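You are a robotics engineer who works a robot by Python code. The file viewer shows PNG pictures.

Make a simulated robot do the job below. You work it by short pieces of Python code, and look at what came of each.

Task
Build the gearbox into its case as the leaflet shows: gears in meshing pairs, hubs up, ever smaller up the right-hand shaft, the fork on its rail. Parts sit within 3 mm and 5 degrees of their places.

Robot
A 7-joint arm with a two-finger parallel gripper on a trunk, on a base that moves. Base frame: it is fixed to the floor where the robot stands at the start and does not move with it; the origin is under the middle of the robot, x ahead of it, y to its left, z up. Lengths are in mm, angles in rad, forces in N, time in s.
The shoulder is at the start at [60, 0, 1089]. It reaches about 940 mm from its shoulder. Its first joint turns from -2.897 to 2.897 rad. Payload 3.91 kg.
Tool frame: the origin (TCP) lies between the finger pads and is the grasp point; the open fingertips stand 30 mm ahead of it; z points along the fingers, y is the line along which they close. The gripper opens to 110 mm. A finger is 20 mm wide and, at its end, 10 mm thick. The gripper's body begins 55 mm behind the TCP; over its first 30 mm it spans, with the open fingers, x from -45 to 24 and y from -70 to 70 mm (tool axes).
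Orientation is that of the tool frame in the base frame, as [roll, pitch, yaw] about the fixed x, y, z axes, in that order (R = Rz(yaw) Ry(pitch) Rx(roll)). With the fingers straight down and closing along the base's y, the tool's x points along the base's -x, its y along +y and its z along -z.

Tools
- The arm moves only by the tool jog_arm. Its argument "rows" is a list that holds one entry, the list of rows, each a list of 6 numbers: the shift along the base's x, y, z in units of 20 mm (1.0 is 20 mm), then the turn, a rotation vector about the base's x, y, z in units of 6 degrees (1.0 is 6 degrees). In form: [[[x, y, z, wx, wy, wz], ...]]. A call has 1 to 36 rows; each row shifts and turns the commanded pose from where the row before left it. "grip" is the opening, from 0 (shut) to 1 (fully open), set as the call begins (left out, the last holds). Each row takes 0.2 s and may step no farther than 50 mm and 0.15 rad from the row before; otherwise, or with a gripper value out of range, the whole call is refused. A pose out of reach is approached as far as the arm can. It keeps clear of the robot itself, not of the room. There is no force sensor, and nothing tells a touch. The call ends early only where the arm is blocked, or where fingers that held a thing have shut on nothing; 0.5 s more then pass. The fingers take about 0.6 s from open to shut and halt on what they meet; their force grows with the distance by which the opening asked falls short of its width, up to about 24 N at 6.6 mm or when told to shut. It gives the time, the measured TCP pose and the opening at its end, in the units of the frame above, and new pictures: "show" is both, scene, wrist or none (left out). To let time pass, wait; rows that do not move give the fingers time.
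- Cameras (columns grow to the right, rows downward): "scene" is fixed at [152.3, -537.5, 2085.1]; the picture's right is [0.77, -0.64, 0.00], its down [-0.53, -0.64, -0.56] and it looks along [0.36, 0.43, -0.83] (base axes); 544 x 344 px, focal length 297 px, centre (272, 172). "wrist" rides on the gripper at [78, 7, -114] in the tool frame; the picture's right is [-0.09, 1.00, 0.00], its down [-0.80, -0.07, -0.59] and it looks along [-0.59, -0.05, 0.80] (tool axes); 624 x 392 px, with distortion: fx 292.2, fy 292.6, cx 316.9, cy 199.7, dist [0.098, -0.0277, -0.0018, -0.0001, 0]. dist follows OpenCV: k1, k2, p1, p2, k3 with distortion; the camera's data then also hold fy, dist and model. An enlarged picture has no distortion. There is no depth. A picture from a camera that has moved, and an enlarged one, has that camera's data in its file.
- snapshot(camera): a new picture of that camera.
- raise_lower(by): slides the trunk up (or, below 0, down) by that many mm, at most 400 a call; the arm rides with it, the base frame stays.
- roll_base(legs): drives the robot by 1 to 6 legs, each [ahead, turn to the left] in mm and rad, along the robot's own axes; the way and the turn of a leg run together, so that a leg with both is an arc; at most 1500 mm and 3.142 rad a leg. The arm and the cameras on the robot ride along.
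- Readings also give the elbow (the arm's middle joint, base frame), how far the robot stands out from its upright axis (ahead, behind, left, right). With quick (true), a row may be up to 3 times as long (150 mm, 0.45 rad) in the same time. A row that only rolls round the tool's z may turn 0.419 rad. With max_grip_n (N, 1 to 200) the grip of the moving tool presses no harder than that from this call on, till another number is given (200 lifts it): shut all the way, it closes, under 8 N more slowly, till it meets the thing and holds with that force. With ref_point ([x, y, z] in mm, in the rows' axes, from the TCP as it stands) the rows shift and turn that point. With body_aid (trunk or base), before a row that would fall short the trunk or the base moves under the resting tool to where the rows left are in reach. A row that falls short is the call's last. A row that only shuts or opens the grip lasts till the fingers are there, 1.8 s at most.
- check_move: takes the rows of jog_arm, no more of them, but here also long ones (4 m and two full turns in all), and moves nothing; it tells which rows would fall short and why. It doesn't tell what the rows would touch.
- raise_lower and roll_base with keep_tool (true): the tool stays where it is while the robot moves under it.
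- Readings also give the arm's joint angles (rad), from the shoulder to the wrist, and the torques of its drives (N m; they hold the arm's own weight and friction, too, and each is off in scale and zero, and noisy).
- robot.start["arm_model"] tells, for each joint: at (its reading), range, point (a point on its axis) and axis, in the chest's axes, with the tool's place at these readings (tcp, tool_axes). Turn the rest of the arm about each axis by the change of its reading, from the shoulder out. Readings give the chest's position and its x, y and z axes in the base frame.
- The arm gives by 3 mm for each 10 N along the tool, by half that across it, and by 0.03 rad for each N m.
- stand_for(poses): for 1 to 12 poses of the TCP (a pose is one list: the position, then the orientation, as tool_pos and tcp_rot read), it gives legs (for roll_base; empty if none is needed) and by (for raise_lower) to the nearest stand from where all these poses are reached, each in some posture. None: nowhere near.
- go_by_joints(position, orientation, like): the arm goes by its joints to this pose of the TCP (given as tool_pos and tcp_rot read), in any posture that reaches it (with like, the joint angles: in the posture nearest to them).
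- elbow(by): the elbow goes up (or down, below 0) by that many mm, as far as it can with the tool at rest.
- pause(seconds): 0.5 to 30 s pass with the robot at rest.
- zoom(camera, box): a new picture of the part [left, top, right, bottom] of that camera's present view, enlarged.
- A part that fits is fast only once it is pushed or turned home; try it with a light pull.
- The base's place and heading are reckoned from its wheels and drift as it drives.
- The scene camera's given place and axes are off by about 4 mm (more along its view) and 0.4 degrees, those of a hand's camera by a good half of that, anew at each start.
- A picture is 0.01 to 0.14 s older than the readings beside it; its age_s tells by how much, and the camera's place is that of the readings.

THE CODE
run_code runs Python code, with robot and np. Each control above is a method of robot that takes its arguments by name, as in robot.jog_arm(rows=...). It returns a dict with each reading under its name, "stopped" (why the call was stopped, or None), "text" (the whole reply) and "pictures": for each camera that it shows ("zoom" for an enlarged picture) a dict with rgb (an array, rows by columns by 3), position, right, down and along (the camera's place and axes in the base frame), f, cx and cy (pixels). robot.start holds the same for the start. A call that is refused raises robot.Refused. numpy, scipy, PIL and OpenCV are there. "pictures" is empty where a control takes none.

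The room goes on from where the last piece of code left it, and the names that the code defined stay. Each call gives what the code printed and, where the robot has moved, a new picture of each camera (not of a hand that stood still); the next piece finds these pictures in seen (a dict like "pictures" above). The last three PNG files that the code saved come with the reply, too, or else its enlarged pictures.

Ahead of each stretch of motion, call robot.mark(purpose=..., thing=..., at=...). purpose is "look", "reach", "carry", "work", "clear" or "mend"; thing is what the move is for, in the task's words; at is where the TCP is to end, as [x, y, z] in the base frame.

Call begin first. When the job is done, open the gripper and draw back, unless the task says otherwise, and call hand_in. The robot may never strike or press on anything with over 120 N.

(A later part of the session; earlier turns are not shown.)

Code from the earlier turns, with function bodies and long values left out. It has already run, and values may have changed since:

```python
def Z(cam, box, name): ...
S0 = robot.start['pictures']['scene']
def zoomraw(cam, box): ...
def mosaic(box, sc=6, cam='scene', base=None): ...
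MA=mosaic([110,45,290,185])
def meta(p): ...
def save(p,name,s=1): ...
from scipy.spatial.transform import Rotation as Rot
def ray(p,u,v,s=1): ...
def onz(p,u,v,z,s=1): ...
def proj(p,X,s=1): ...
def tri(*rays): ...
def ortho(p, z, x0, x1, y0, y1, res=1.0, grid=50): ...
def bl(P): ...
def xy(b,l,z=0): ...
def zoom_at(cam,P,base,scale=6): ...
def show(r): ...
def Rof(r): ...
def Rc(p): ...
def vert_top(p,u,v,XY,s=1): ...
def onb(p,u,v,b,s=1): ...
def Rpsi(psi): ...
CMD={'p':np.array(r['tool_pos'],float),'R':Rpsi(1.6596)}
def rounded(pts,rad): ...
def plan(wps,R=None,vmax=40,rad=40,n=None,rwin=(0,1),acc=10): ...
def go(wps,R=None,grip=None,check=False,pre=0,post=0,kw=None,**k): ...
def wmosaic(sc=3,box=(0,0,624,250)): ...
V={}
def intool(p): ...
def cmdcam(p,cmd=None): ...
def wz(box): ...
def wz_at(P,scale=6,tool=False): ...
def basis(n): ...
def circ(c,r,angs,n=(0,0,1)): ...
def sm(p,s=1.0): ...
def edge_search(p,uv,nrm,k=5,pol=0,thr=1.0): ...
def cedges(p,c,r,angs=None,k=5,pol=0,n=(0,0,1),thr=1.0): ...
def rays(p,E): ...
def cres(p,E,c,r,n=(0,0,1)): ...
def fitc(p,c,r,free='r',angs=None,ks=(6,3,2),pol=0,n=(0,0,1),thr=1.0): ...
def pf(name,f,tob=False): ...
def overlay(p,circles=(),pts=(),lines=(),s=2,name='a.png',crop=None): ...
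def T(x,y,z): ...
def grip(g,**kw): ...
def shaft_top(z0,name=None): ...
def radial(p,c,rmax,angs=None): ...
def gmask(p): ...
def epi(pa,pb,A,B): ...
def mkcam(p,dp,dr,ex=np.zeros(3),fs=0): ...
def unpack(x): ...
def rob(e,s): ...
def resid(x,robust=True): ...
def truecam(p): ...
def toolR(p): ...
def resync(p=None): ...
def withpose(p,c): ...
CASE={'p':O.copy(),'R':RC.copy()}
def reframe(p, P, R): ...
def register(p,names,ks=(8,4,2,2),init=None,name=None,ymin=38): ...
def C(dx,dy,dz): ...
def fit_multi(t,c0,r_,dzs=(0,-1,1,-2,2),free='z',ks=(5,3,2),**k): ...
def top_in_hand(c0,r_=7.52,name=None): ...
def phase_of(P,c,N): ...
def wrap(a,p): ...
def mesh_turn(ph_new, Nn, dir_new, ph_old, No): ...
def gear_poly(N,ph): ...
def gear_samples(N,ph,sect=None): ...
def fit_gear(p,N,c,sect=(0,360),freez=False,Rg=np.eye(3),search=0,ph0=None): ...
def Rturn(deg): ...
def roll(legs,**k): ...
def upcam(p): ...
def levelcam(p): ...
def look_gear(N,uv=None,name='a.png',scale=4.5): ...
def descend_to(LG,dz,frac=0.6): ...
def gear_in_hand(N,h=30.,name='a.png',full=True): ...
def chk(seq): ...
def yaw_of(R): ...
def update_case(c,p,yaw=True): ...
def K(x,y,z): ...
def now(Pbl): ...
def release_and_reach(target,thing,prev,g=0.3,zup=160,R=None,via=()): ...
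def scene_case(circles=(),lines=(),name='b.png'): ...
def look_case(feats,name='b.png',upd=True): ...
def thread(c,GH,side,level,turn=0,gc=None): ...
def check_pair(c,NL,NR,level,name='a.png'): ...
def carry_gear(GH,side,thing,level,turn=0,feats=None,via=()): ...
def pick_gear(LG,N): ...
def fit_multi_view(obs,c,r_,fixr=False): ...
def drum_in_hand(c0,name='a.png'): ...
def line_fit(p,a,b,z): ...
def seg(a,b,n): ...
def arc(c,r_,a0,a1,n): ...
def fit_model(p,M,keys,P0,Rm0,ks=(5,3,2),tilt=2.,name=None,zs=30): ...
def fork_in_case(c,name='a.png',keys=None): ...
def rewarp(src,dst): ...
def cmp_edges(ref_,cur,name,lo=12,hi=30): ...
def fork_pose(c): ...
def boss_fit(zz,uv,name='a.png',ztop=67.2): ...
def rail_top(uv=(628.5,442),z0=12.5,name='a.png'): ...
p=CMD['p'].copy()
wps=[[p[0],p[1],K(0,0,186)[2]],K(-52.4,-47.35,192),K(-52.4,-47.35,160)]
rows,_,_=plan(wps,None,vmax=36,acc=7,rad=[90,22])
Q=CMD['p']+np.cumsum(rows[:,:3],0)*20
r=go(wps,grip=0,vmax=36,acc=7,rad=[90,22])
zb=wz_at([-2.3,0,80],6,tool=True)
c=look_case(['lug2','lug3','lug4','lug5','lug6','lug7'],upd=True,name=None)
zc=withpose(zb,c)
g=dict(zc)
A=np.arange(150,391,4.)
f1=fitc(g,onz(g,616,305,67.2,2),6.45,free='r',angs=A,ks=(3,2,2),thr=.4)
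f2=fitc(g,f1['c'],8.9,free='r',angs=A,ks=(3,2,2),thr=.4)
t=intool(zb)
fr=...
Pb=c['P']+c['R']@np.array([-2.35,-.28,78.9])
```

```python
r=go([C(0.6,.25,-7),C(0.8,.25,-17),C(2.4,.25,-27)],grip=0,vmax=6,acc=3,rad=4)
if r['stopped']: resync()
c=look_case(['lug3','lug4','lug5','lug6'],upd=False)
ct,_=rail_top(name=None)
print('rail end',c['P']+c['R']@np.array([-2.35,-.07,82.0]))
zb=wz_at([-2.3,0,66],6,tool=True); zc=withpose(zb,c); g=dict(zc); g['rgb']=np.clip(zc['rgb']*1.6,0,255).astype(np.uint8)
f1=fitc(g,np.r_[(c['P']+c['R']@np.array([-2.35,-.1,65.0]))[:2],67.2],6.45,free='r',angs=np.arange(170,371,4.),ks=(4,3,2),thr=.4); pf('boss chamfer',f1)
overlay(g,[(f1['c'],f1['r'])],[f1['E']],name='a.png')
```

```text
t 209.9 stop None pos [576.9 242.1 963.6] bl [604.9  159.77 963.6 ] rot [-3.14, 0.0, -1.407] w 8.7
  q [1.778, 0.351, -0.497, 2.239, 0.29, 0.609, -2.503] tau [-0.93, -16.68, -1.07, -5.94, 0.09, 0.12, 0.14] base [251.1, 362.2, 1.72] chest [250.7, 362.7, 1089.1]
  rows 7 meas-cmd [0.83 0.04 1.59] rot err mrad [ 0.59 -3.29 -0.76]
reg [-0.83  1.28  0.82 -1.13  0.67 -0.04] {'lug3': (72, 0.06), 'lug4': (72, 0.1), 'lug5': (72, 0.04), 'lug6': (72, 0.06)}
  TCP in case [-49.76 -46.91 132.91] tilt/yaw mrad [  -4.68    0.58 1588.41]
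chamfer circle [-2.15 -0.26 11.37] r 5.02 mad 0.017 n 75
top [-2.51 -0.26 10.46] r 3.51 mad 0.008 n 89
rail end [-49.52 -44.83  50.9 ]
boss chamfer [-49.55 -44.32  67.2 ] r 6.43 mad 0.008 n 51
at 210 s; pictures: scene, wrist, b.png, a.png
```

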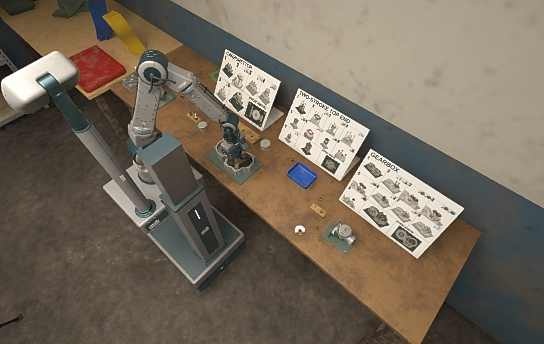

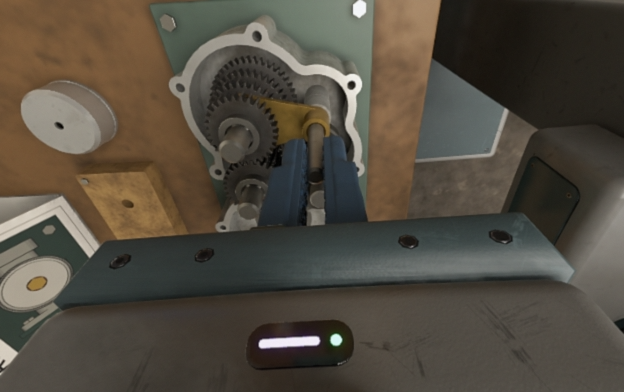

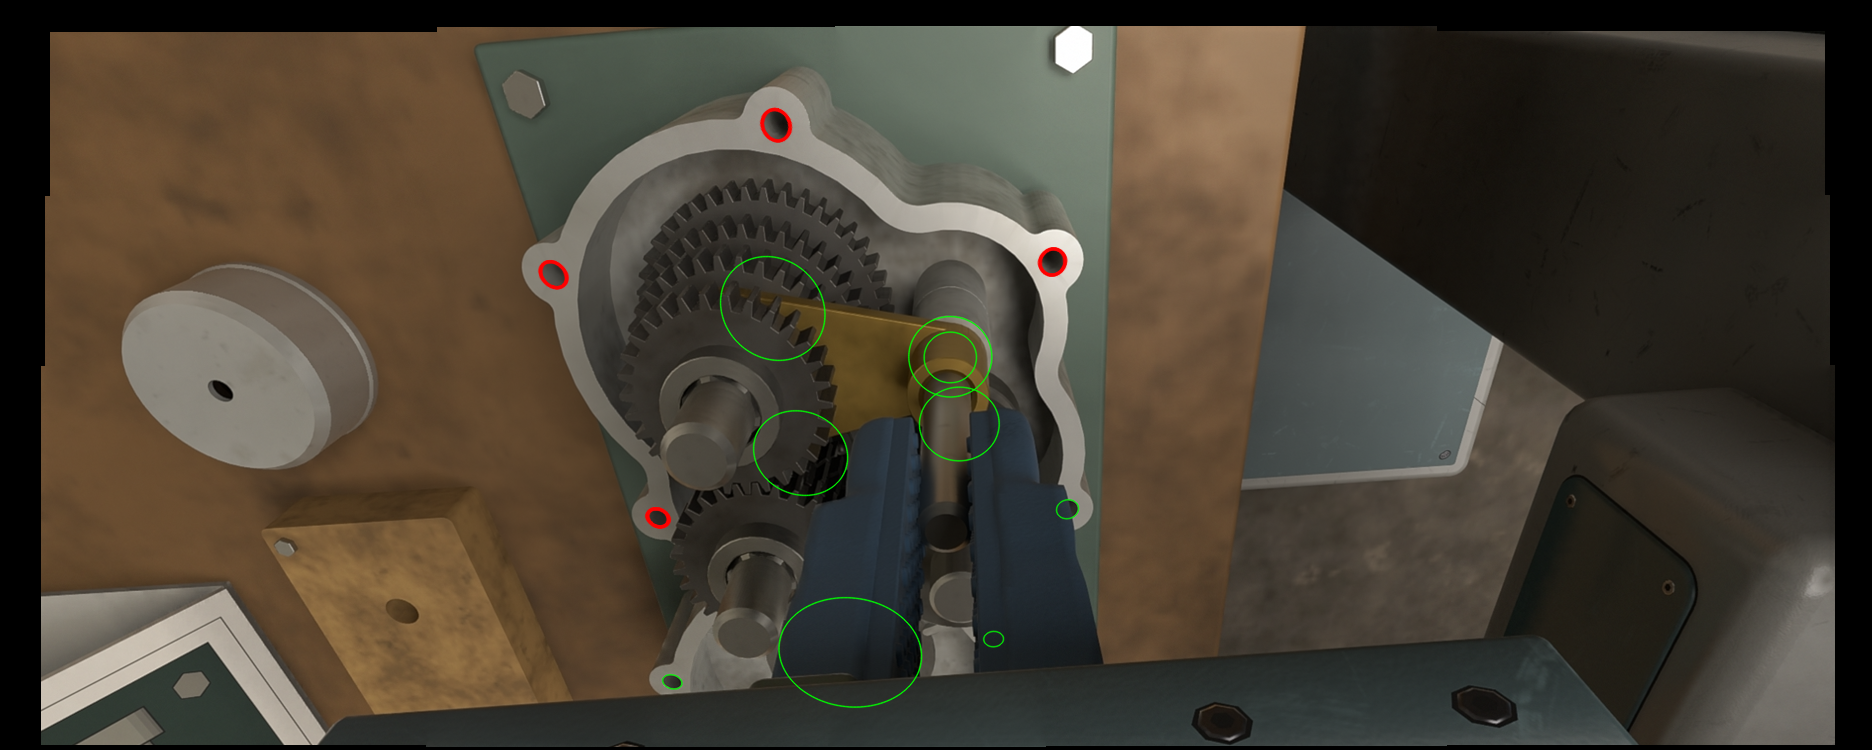

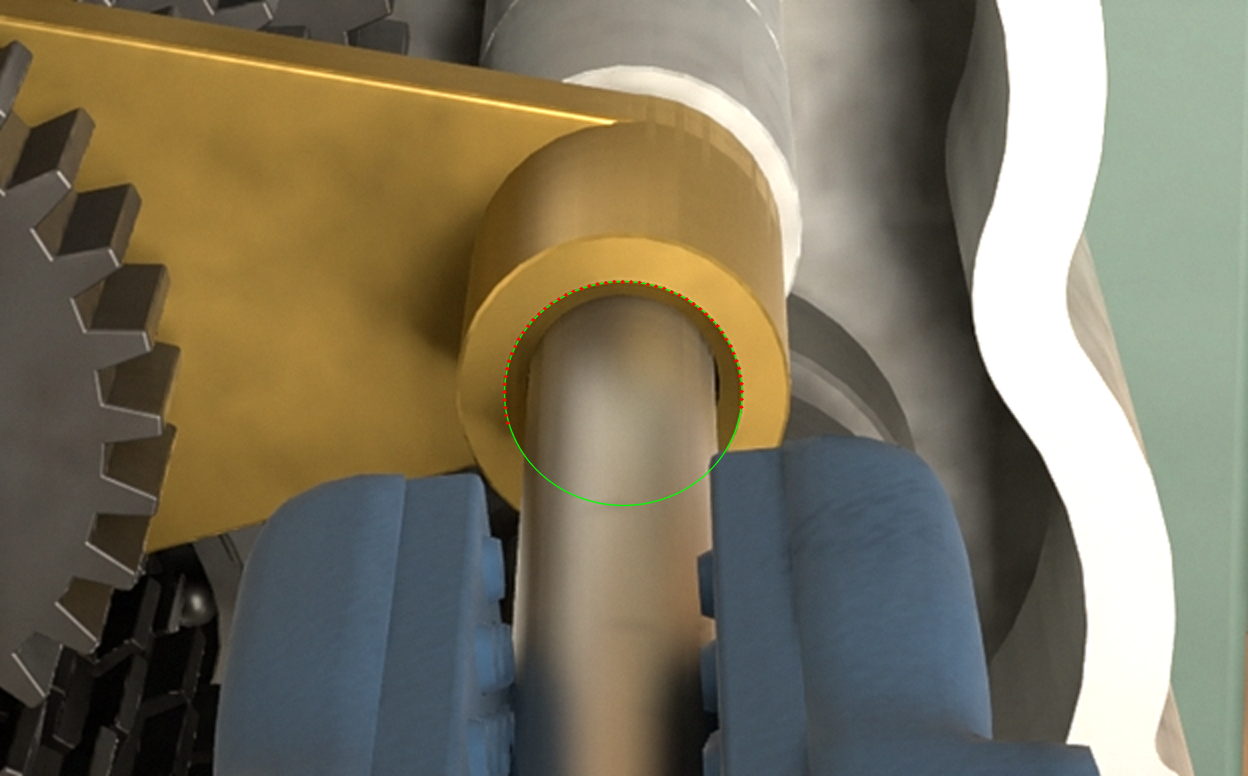

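```python
r=go([C(-.6,-.45,-3.5),C(-.6,-.45,-28)],grip=0,vmax=5,acc=2.5,rad=2)
if r['stopped']: resync()
c=look_case(['lug4','lug5','lug6'],upd=False)
ct,_=rail_top(name='a.png')
print('rail end',c['P']+c['R']@np.array([-2.35,-.07,82.0]))
s_=scene_case([([-50.1,-45,67.2],8.9)],name='c.png')
```

```text
t 211.6 stop None pos [577.1 241.9 935.6] bl [605.07 159.55 935.6 ] rot [-3.138, -0.002, -1.405] w 8.7
  q [1.826, 0.412, -0.449, 2.257, 0.347, 0.534, -2.557] tau [-0.56, -15.37, -0.88, -4.34, 0.04, 0.14, 0.09] base [251.1, 362.2, 1.72] chest [250.5, 362.8, 1089.2]
  rows 8 meas-cmd [1.56 0.38 1.59] rot err mrad [-1.05 -5.59  1.24]
reg [-0.05 -0.17  0.25 -0.09 -0.36  1.55] {'lug4': (72, 0.12), 'lug5': (72, 0.06), 'lug6': (72, 0.03)}
  TCP in case [-50.53 -47.22 105.73] tilt/yaw mrad [  -4.6    -0.67 1589.36]
chamfer circle [-2.23 -0.25 11.51] r 5.02 mad 0.026 n 74
top [-2.32 -0.24 10.14] r 3.51 mad 0.011 n 86
rail end [-50.23 -45.08  23.73]
at 212 s; pictures: scene, wrist, b.png, a.png, c.png
```

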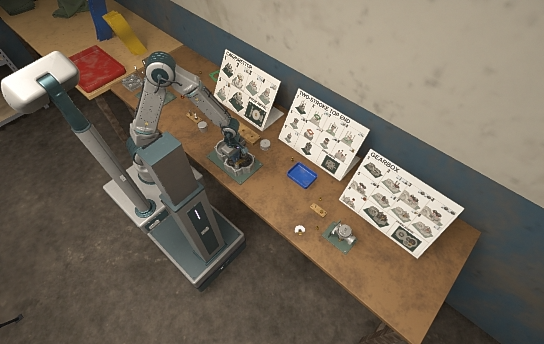

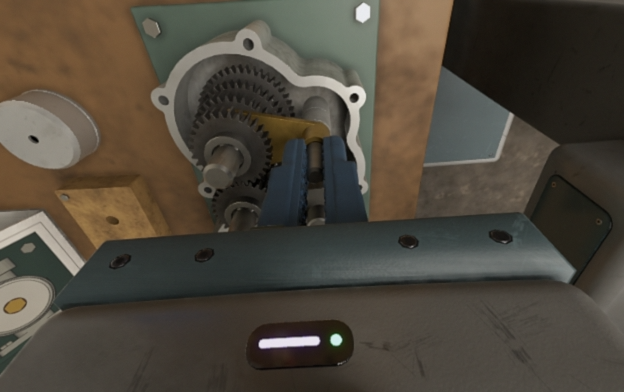

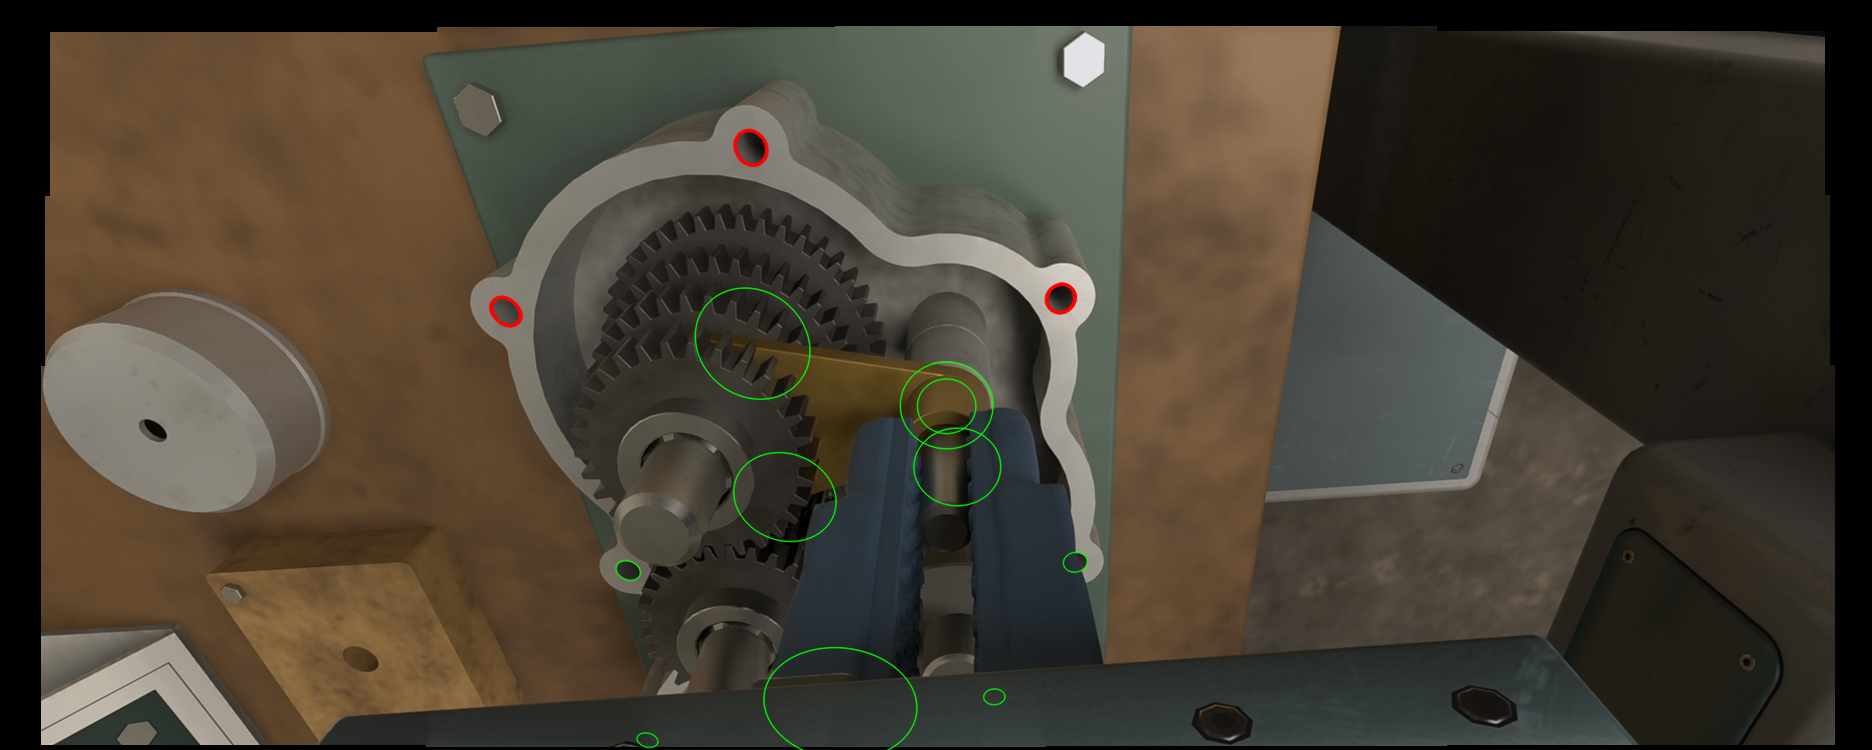

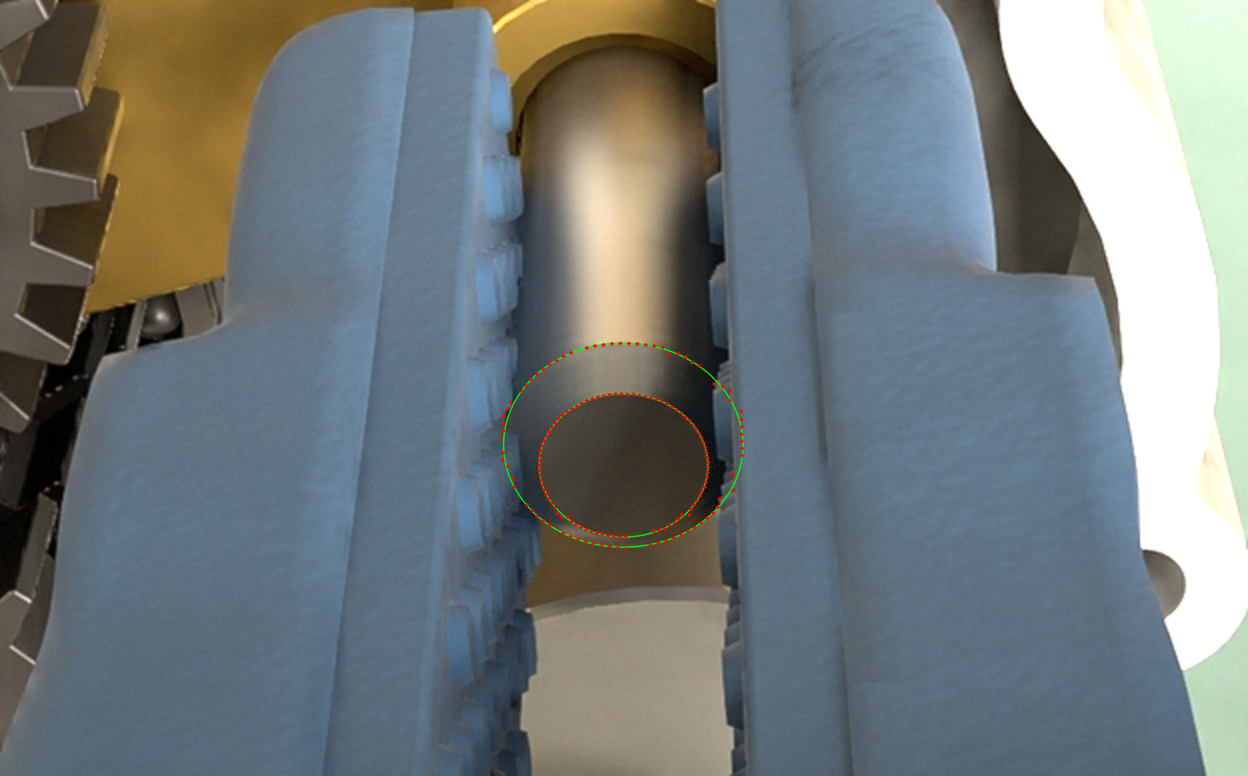

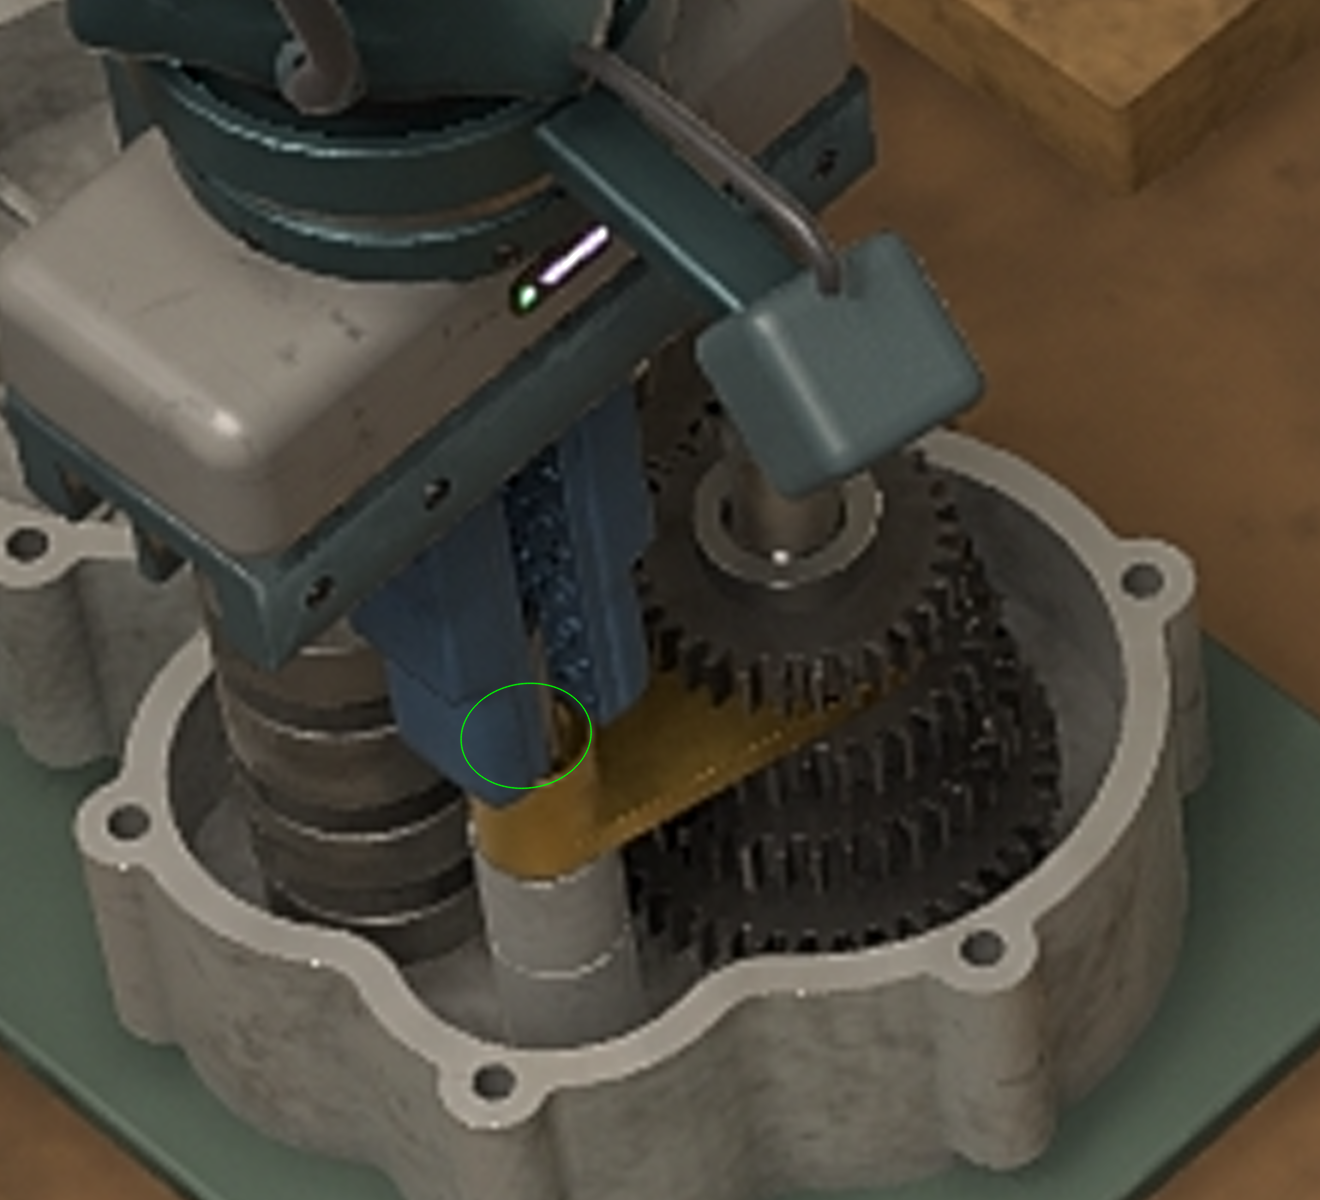

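```python
tgt=C(0,0,-3.2)
robot.mark(purpose='work',thing='rail',at=[float(v) for v in tgt])
r=go([tgt],grip=0,vmax=2,acc=2,post=1)
if r['stopped']: resync()
c=look_case(['lug4','lug5','lug6'],upd=False,name=None)
ct,_=rail_top(name='a.png')
print('rail end',c['P']+c['R']@np.array([-2.35,-.07,82.0]))
Pbush=xy(759.3,823.6,809.5)
z=zoom_at('scene',Pbush,S0); overlay(z,[(Pbush,11.4)],name='b.png')
z3=zoom_at('scene',xy(720,650,850),S0,2.2); save(z3,'c.png',2)
```

```text
t 212.3 stop None pos [577.1 241.9 935.5] bl [605.07 159.55 935.5 ] rot [-3.138, 0.0, -1.405] w 8.7
  q [1.827, 0.412, -0.447, 2.255, 0.349, 0.534, -2.559] tau [-0.88, -12.89, -0.5, -2.51, 0.14, -0.28, 0.13] base [251.1, 362.2, 1.72] chest [251.4, 362.2, 1088.8]
  rows 3 meas-cmd [1.56 0.38 4.69] rot err mrad [ 0.93 -5.26  1.24]
reg [ 0.04 -0.17  0.21 -0.13 -0.19  1.61] {'lug4': (72, 0.12), 'lug5': (72, 0.04), 'lug6': (72, 0.05)}
  TCP in case [-50.56 -47.3  105.65] tilt/yaw mrad [  -4.71   -1.99 1589.33]
chamfer circle [-2.27 -0.27 11.59] r 5.02 mad 0.023 n 77
top [-2.38 -0.25 10.23] r 3.51 mad 0.008 n 84
rail end [-50.19 -45.09  23.65]
at 212 s; pictures: scene, wrist, a.png, b.png, c.png
```

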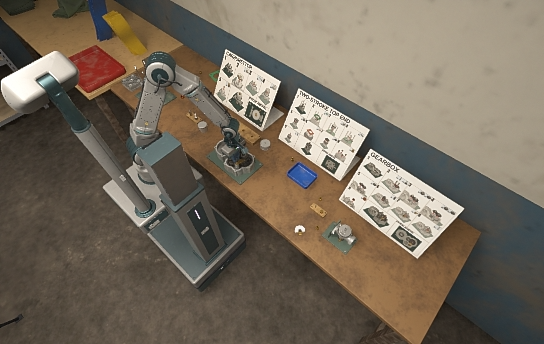

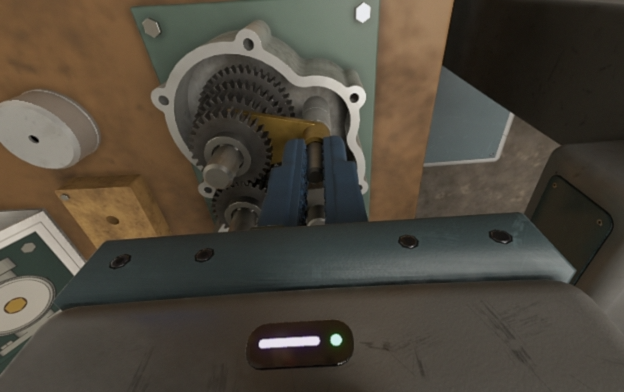

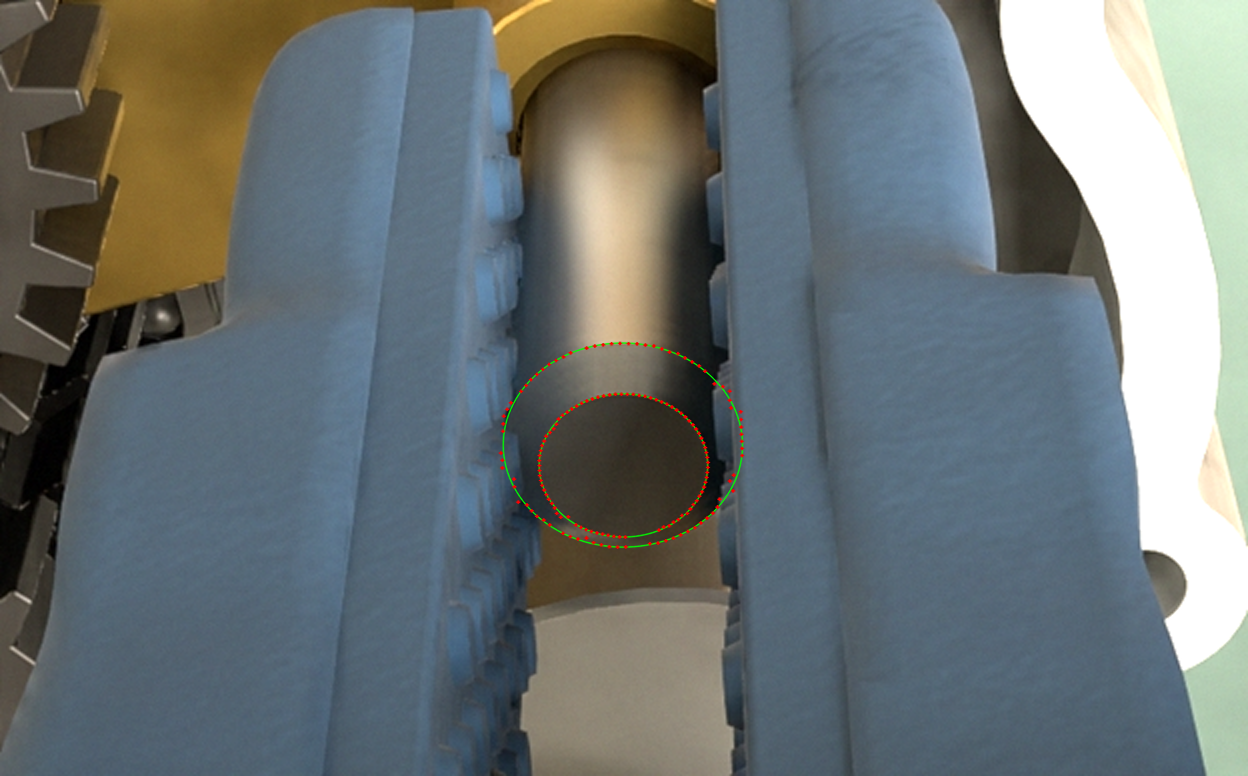

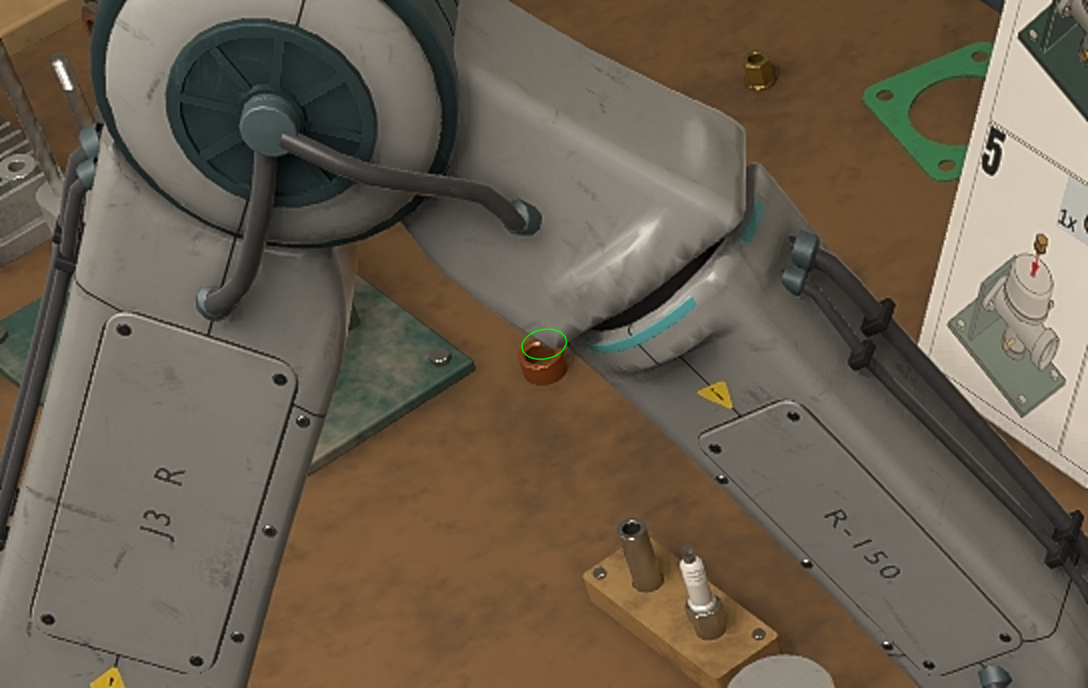

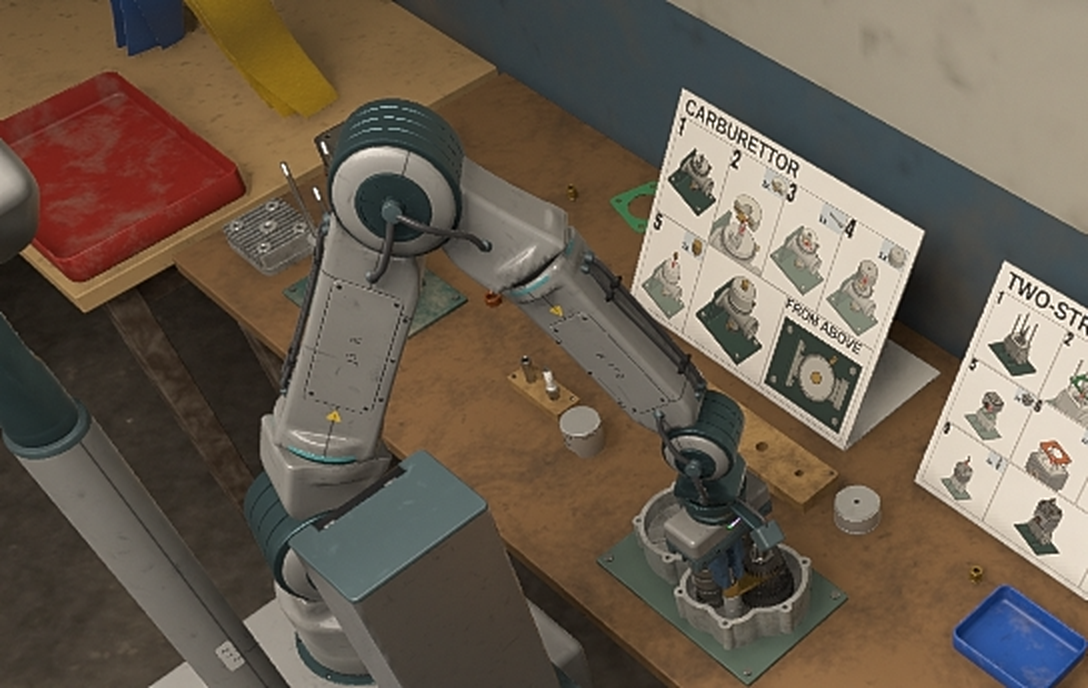

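```python
zl=zoomraw('scene',[372,185,463,242]); save(zl,'a.png',3)
cands=[]
Pk=xy(690,880,850)
def consider(n,p):
    try:
        if isinstance(p,dict) and 'rgb' in p and 'position' in p:
            u,v=proj(p,Pk); H,W=p['rgb'].shape[:2]; d=(Pk-p['position'])@p['along']
            if d>0 and 0<u<W and 0<v<H: cands.append((round(p['f']/d,2),n,int(u),int(v),W,H))
    except Exception as e: pass
for n,p in list(globals().items()):
    consider(n,p)
for n,p in V.items(): consider('V:'+n,p)
print(sorted(cands,reverse=True)[:15])
```

```text
[(np.float64(1.88), 'V:w1', 564, 654, 1872, 750), (np.float64(0.98), 'z', 173, 150, 544, 344), (np.float64(0.98), 'SA', 331, 284, 1080, 840), (np.float64(0.98), 'MA', 337, 280, 1080, 840), (np.float64(0.82), 'MR', 831, 9, 1500, 1270), (np.float64(0.82), 'MF', 331, 259, 1950, 1500), (np.float64(0.63), 'W1', 185, 218, 624, 392), (np.float64(0.56), 'p2', 35, 23, 544, 344), (np.float64(0.36), 'z3', 210, 138, 544, 344), (np.float64(0.16), 'S0', 166, 91, 544, 344)]
at 212 s; pictures: a.png
```

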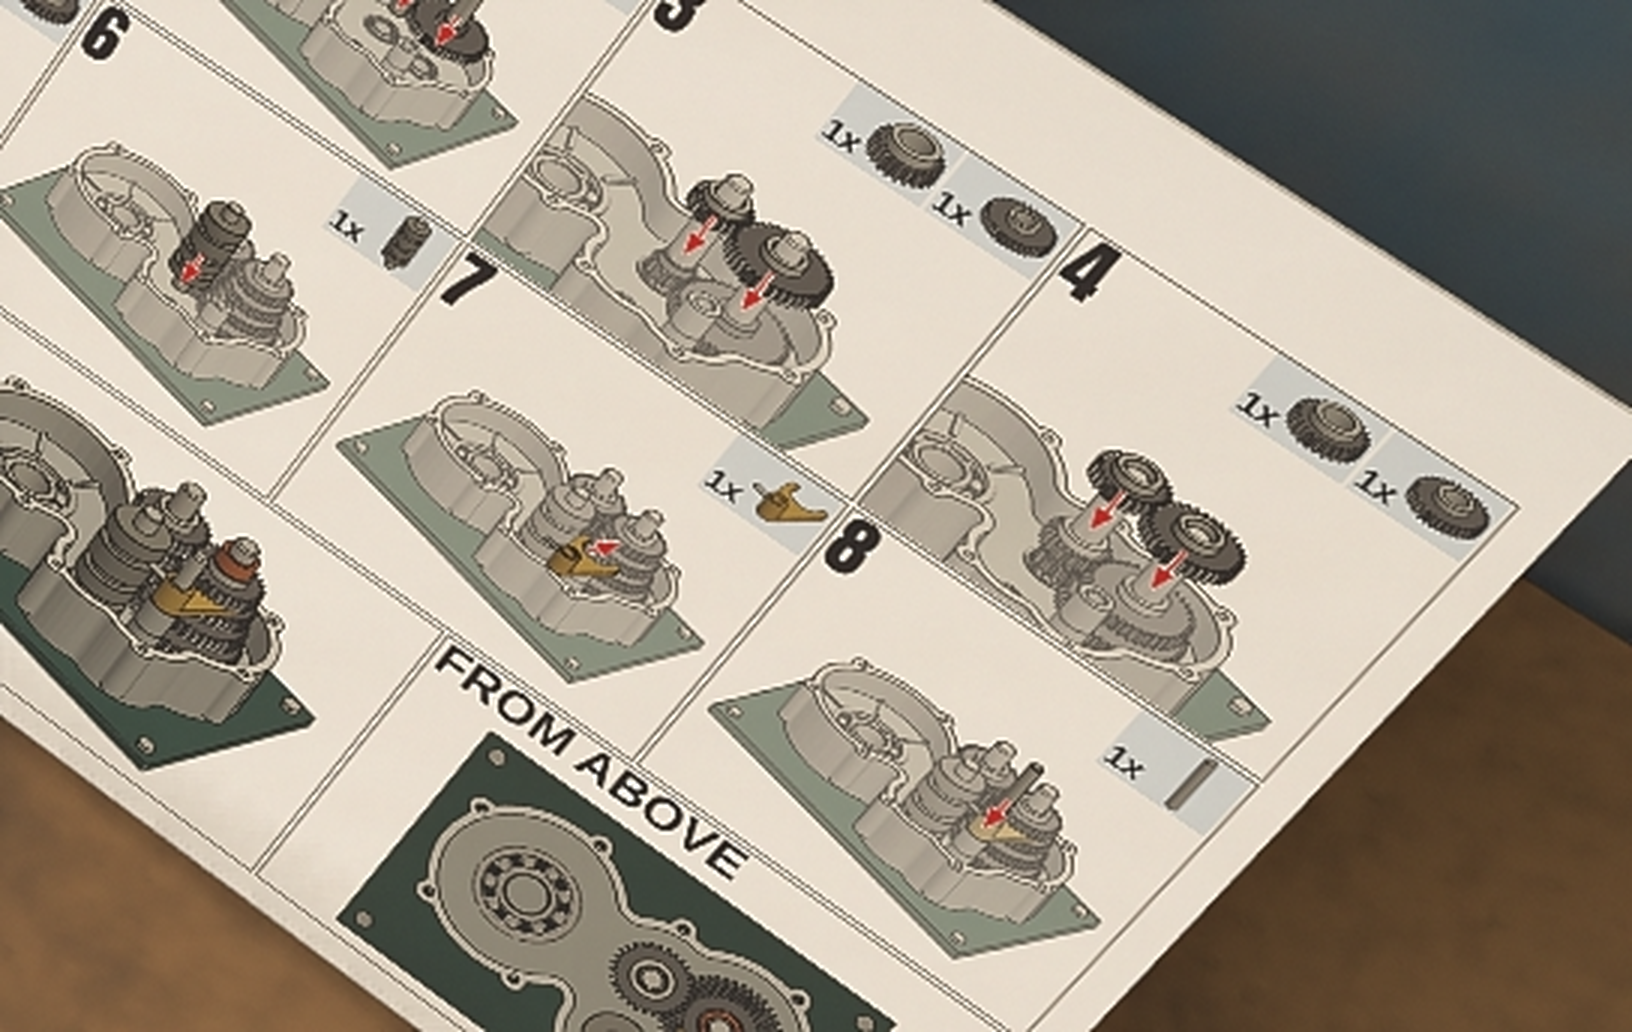

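```python
zl=zoomraw('scene',[336,183,427,240]); save(zl,'a.png',3)
def box_lines(c,psi,x0,x1,y0,y1,z):
    Rz=Rot.from_rotvec([0,0,psi]).as_matrix()
    return [c+Rz@np.array([-x,y,0])+[0,0,z] for x,y in [(x0,y0),(x1,y0),(x1,y1),(x0,y1),(x0,y0)]]
cg=xy(752,817,831); ps=CASE['a']+np.pi/2
L=[box_lines(cg,ps,-45,24,-70,70,-33.5),box_lines(cg,ps,58,98,-13,27,-33.5)]
overlay(MA,[],[],L,s=1.5,name='b.png')
overlay(V['w1'],[],[],L,s=1,name='c.png')
```

```text
at 212 s; pictures: a.png, b.png, c.png
```

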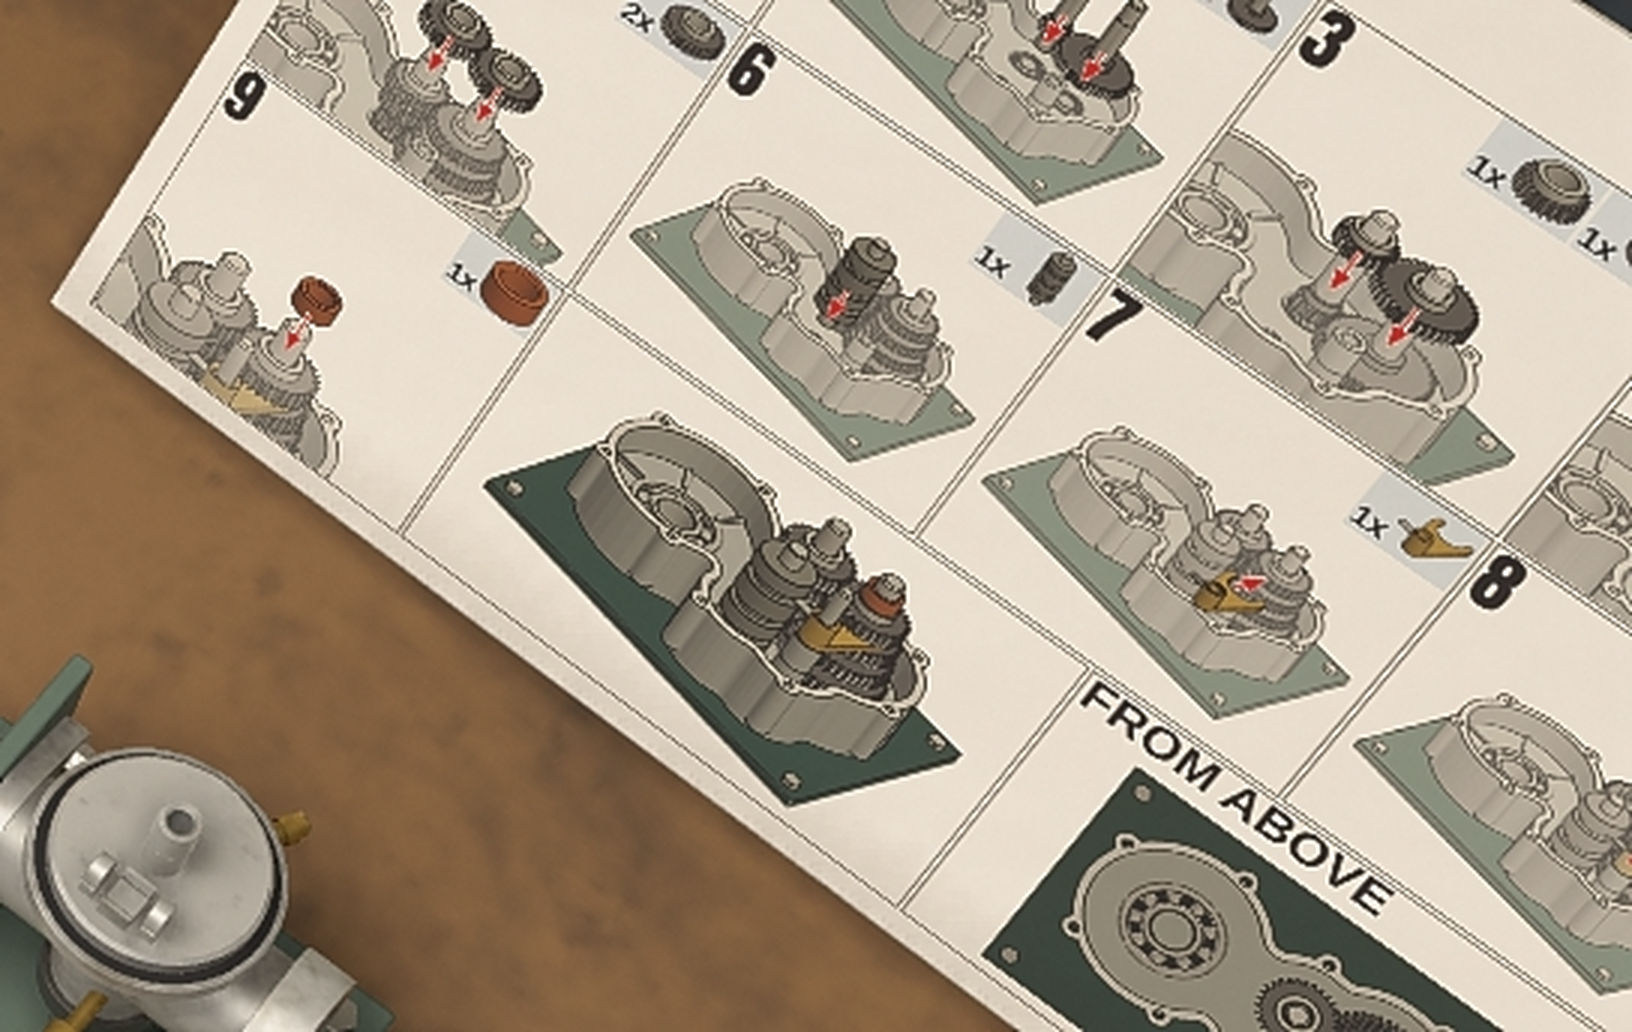

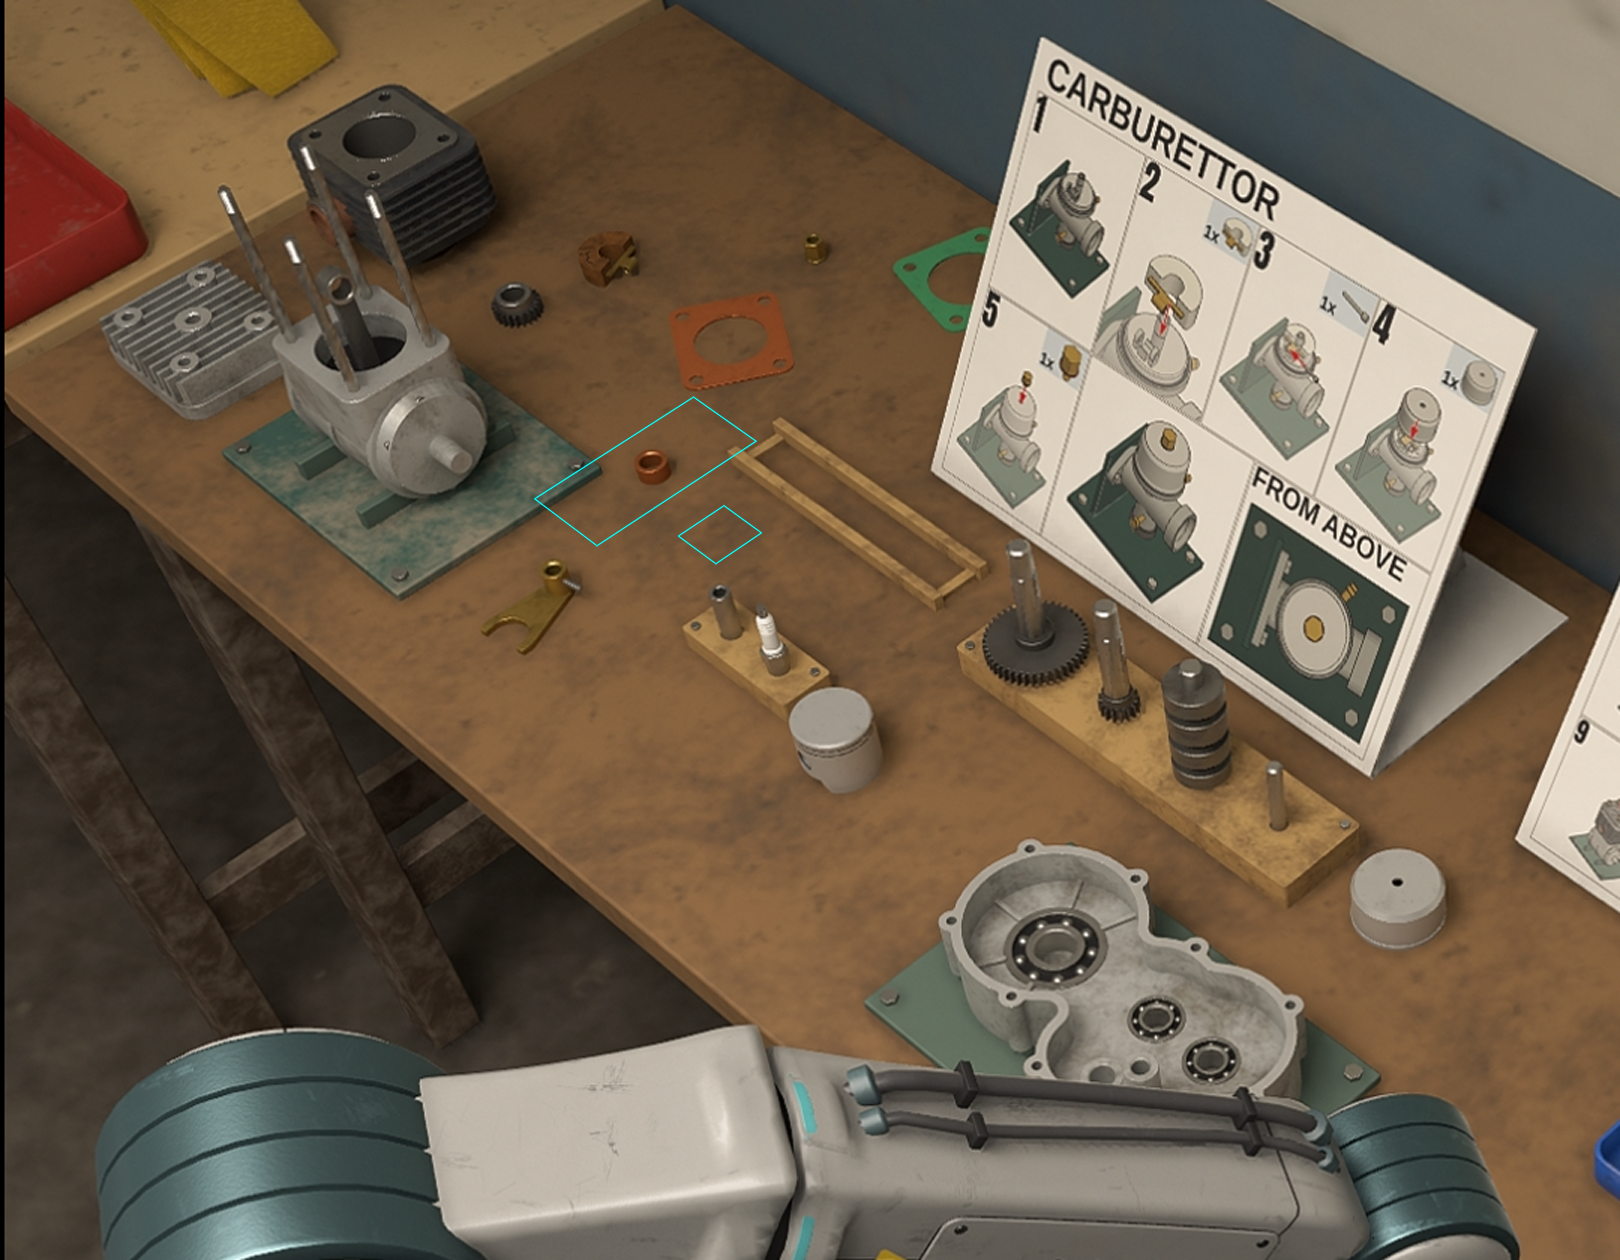

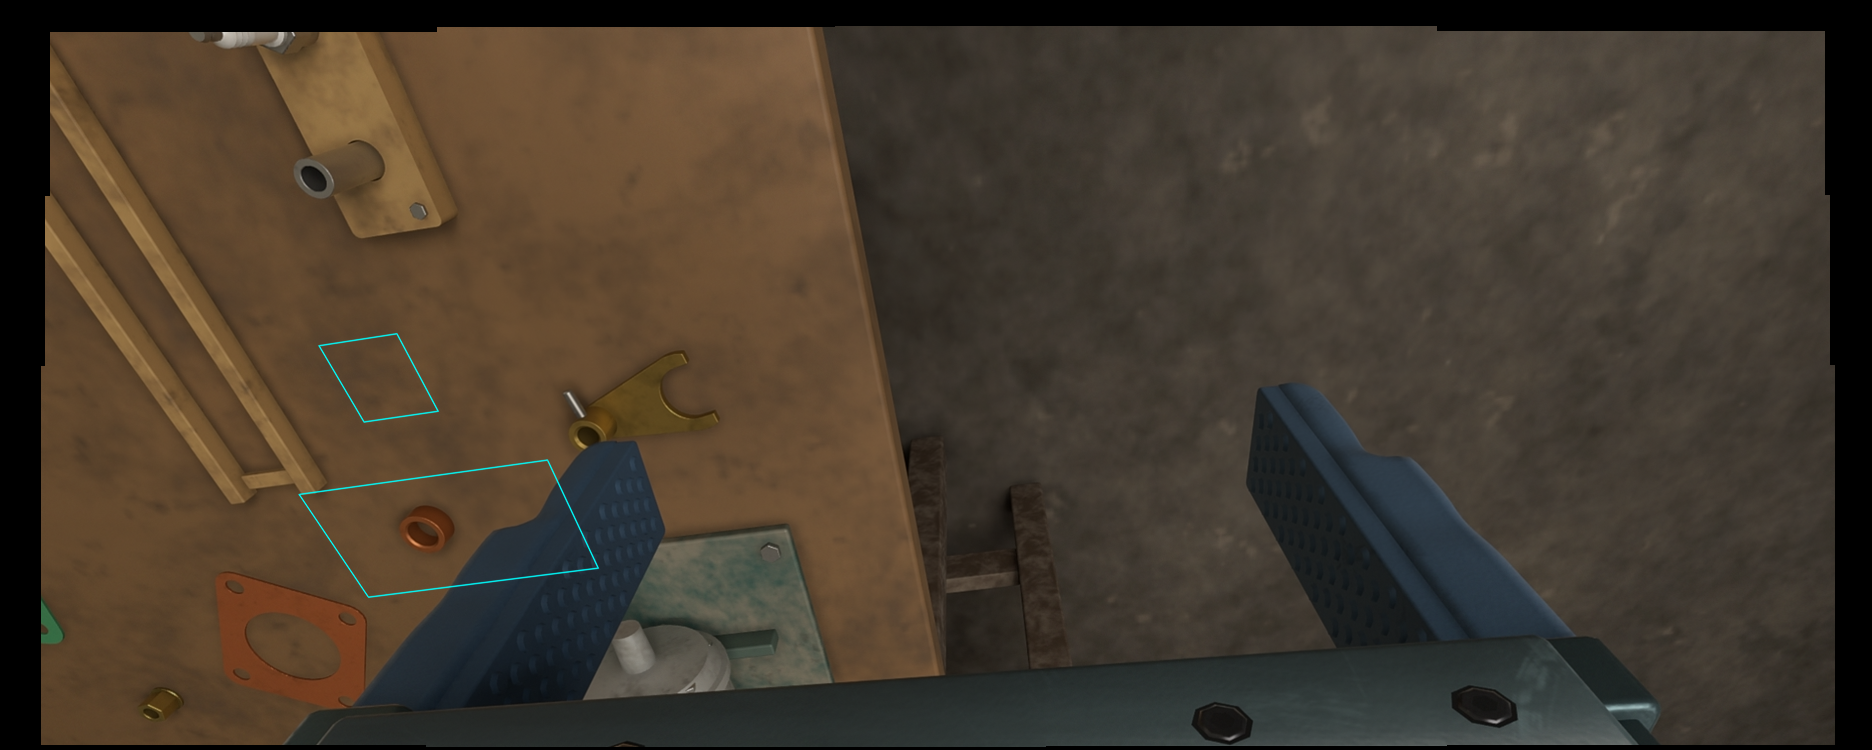

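```python
tgt=C(0,0,3.8)
robot.mark(purpose='clear',thing='rail',at=[float(v) for v in tgt])
r=go([tgt],grip=0.33,vmax=4,acc=4,post=2)
print(r['text'][:400])
p=CMD['p'].copy()
wps=[[p[0],p[1],K(0,0,165)[2]],[Pbush[0],Pbush[1],965],[Pbush[0],Pbush[1],855]]
rows,_,_=plan(wps,None,vmax=46,acc=9,rad=[24,80])
Q=CMD['p']+np.cumsum(rows[:,:3],0)*20; print(np.round([bl(q) for q in Q],0))
go(wps,vmax=46,acc=9,rad=[24,80],check=True)
```

```text
t 213.0 stop None pos [576.  242.1 934.3] bl [604.  159.9 934.3] rot [-3.138, 0.0, -1.405] w 36.4
  q [1.829, 0.412, -0.447, 2.26, 0.351, 0.529, -2.56] tau [-0.98, -17.8, -1.39, -5.19, 0.07, 0.14, 0.15] base [251.1, 362.2, 1.72] chest [253.2, 361.7, 1088.7]
  rows 3 meas-cmd [ 0.46  0.58 -0.31] rot err mrad [ 0.93 -5.26  1.24]
clock: 213.0
tool_pos: [576.0, 242.1, 934.3]
tcp_rot: [-3.138, 0.0, -1.405]
width: 36.4
joint angles: [1.829, 0.412, -0.447, 2.26, 0.351, 0.529, -2.56]
joint torques: [-0.98, -17.8, -1.39, -5.19, 0.07, 0.14, 0.15]
elbow: [424.9, 386.9, 1423.7]
joints allow a turn about the tool's z of: [6.283, -1.222]
trunk travel left (down, up): [-534.0, 76.0]
robot x, y, heading: [251.1, 362.2, 1.72]
stands out
[[603. 159. 939.]
 [603. 159. 952.]
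 [604. 160. 975.]
 [608. 179. 994.]
 [617. 218. 992.]
 [628. 263. 990.]
 [638. 307. 988.]
 [649. 351. 986.]
 [659. 396. 984.]
 [669. 440. 982.]
 [680. 484. 980.]
 [690. 529. 978.]
 [700. 573. 976.]
 [711. 617. 974.]
 [721. 661. 972.]
 [732. 706. 970.]
 [742. 750. 968.]
 [752. 792. 956.]
 [758. 817. 925.]
 [759. 823. 895.]
 [759. 824. 873.]
 [759. 824. 859.]
 [759. 824. 855.]]
23 every row is in reach
at 213 s; pictures: scene, wrist
```

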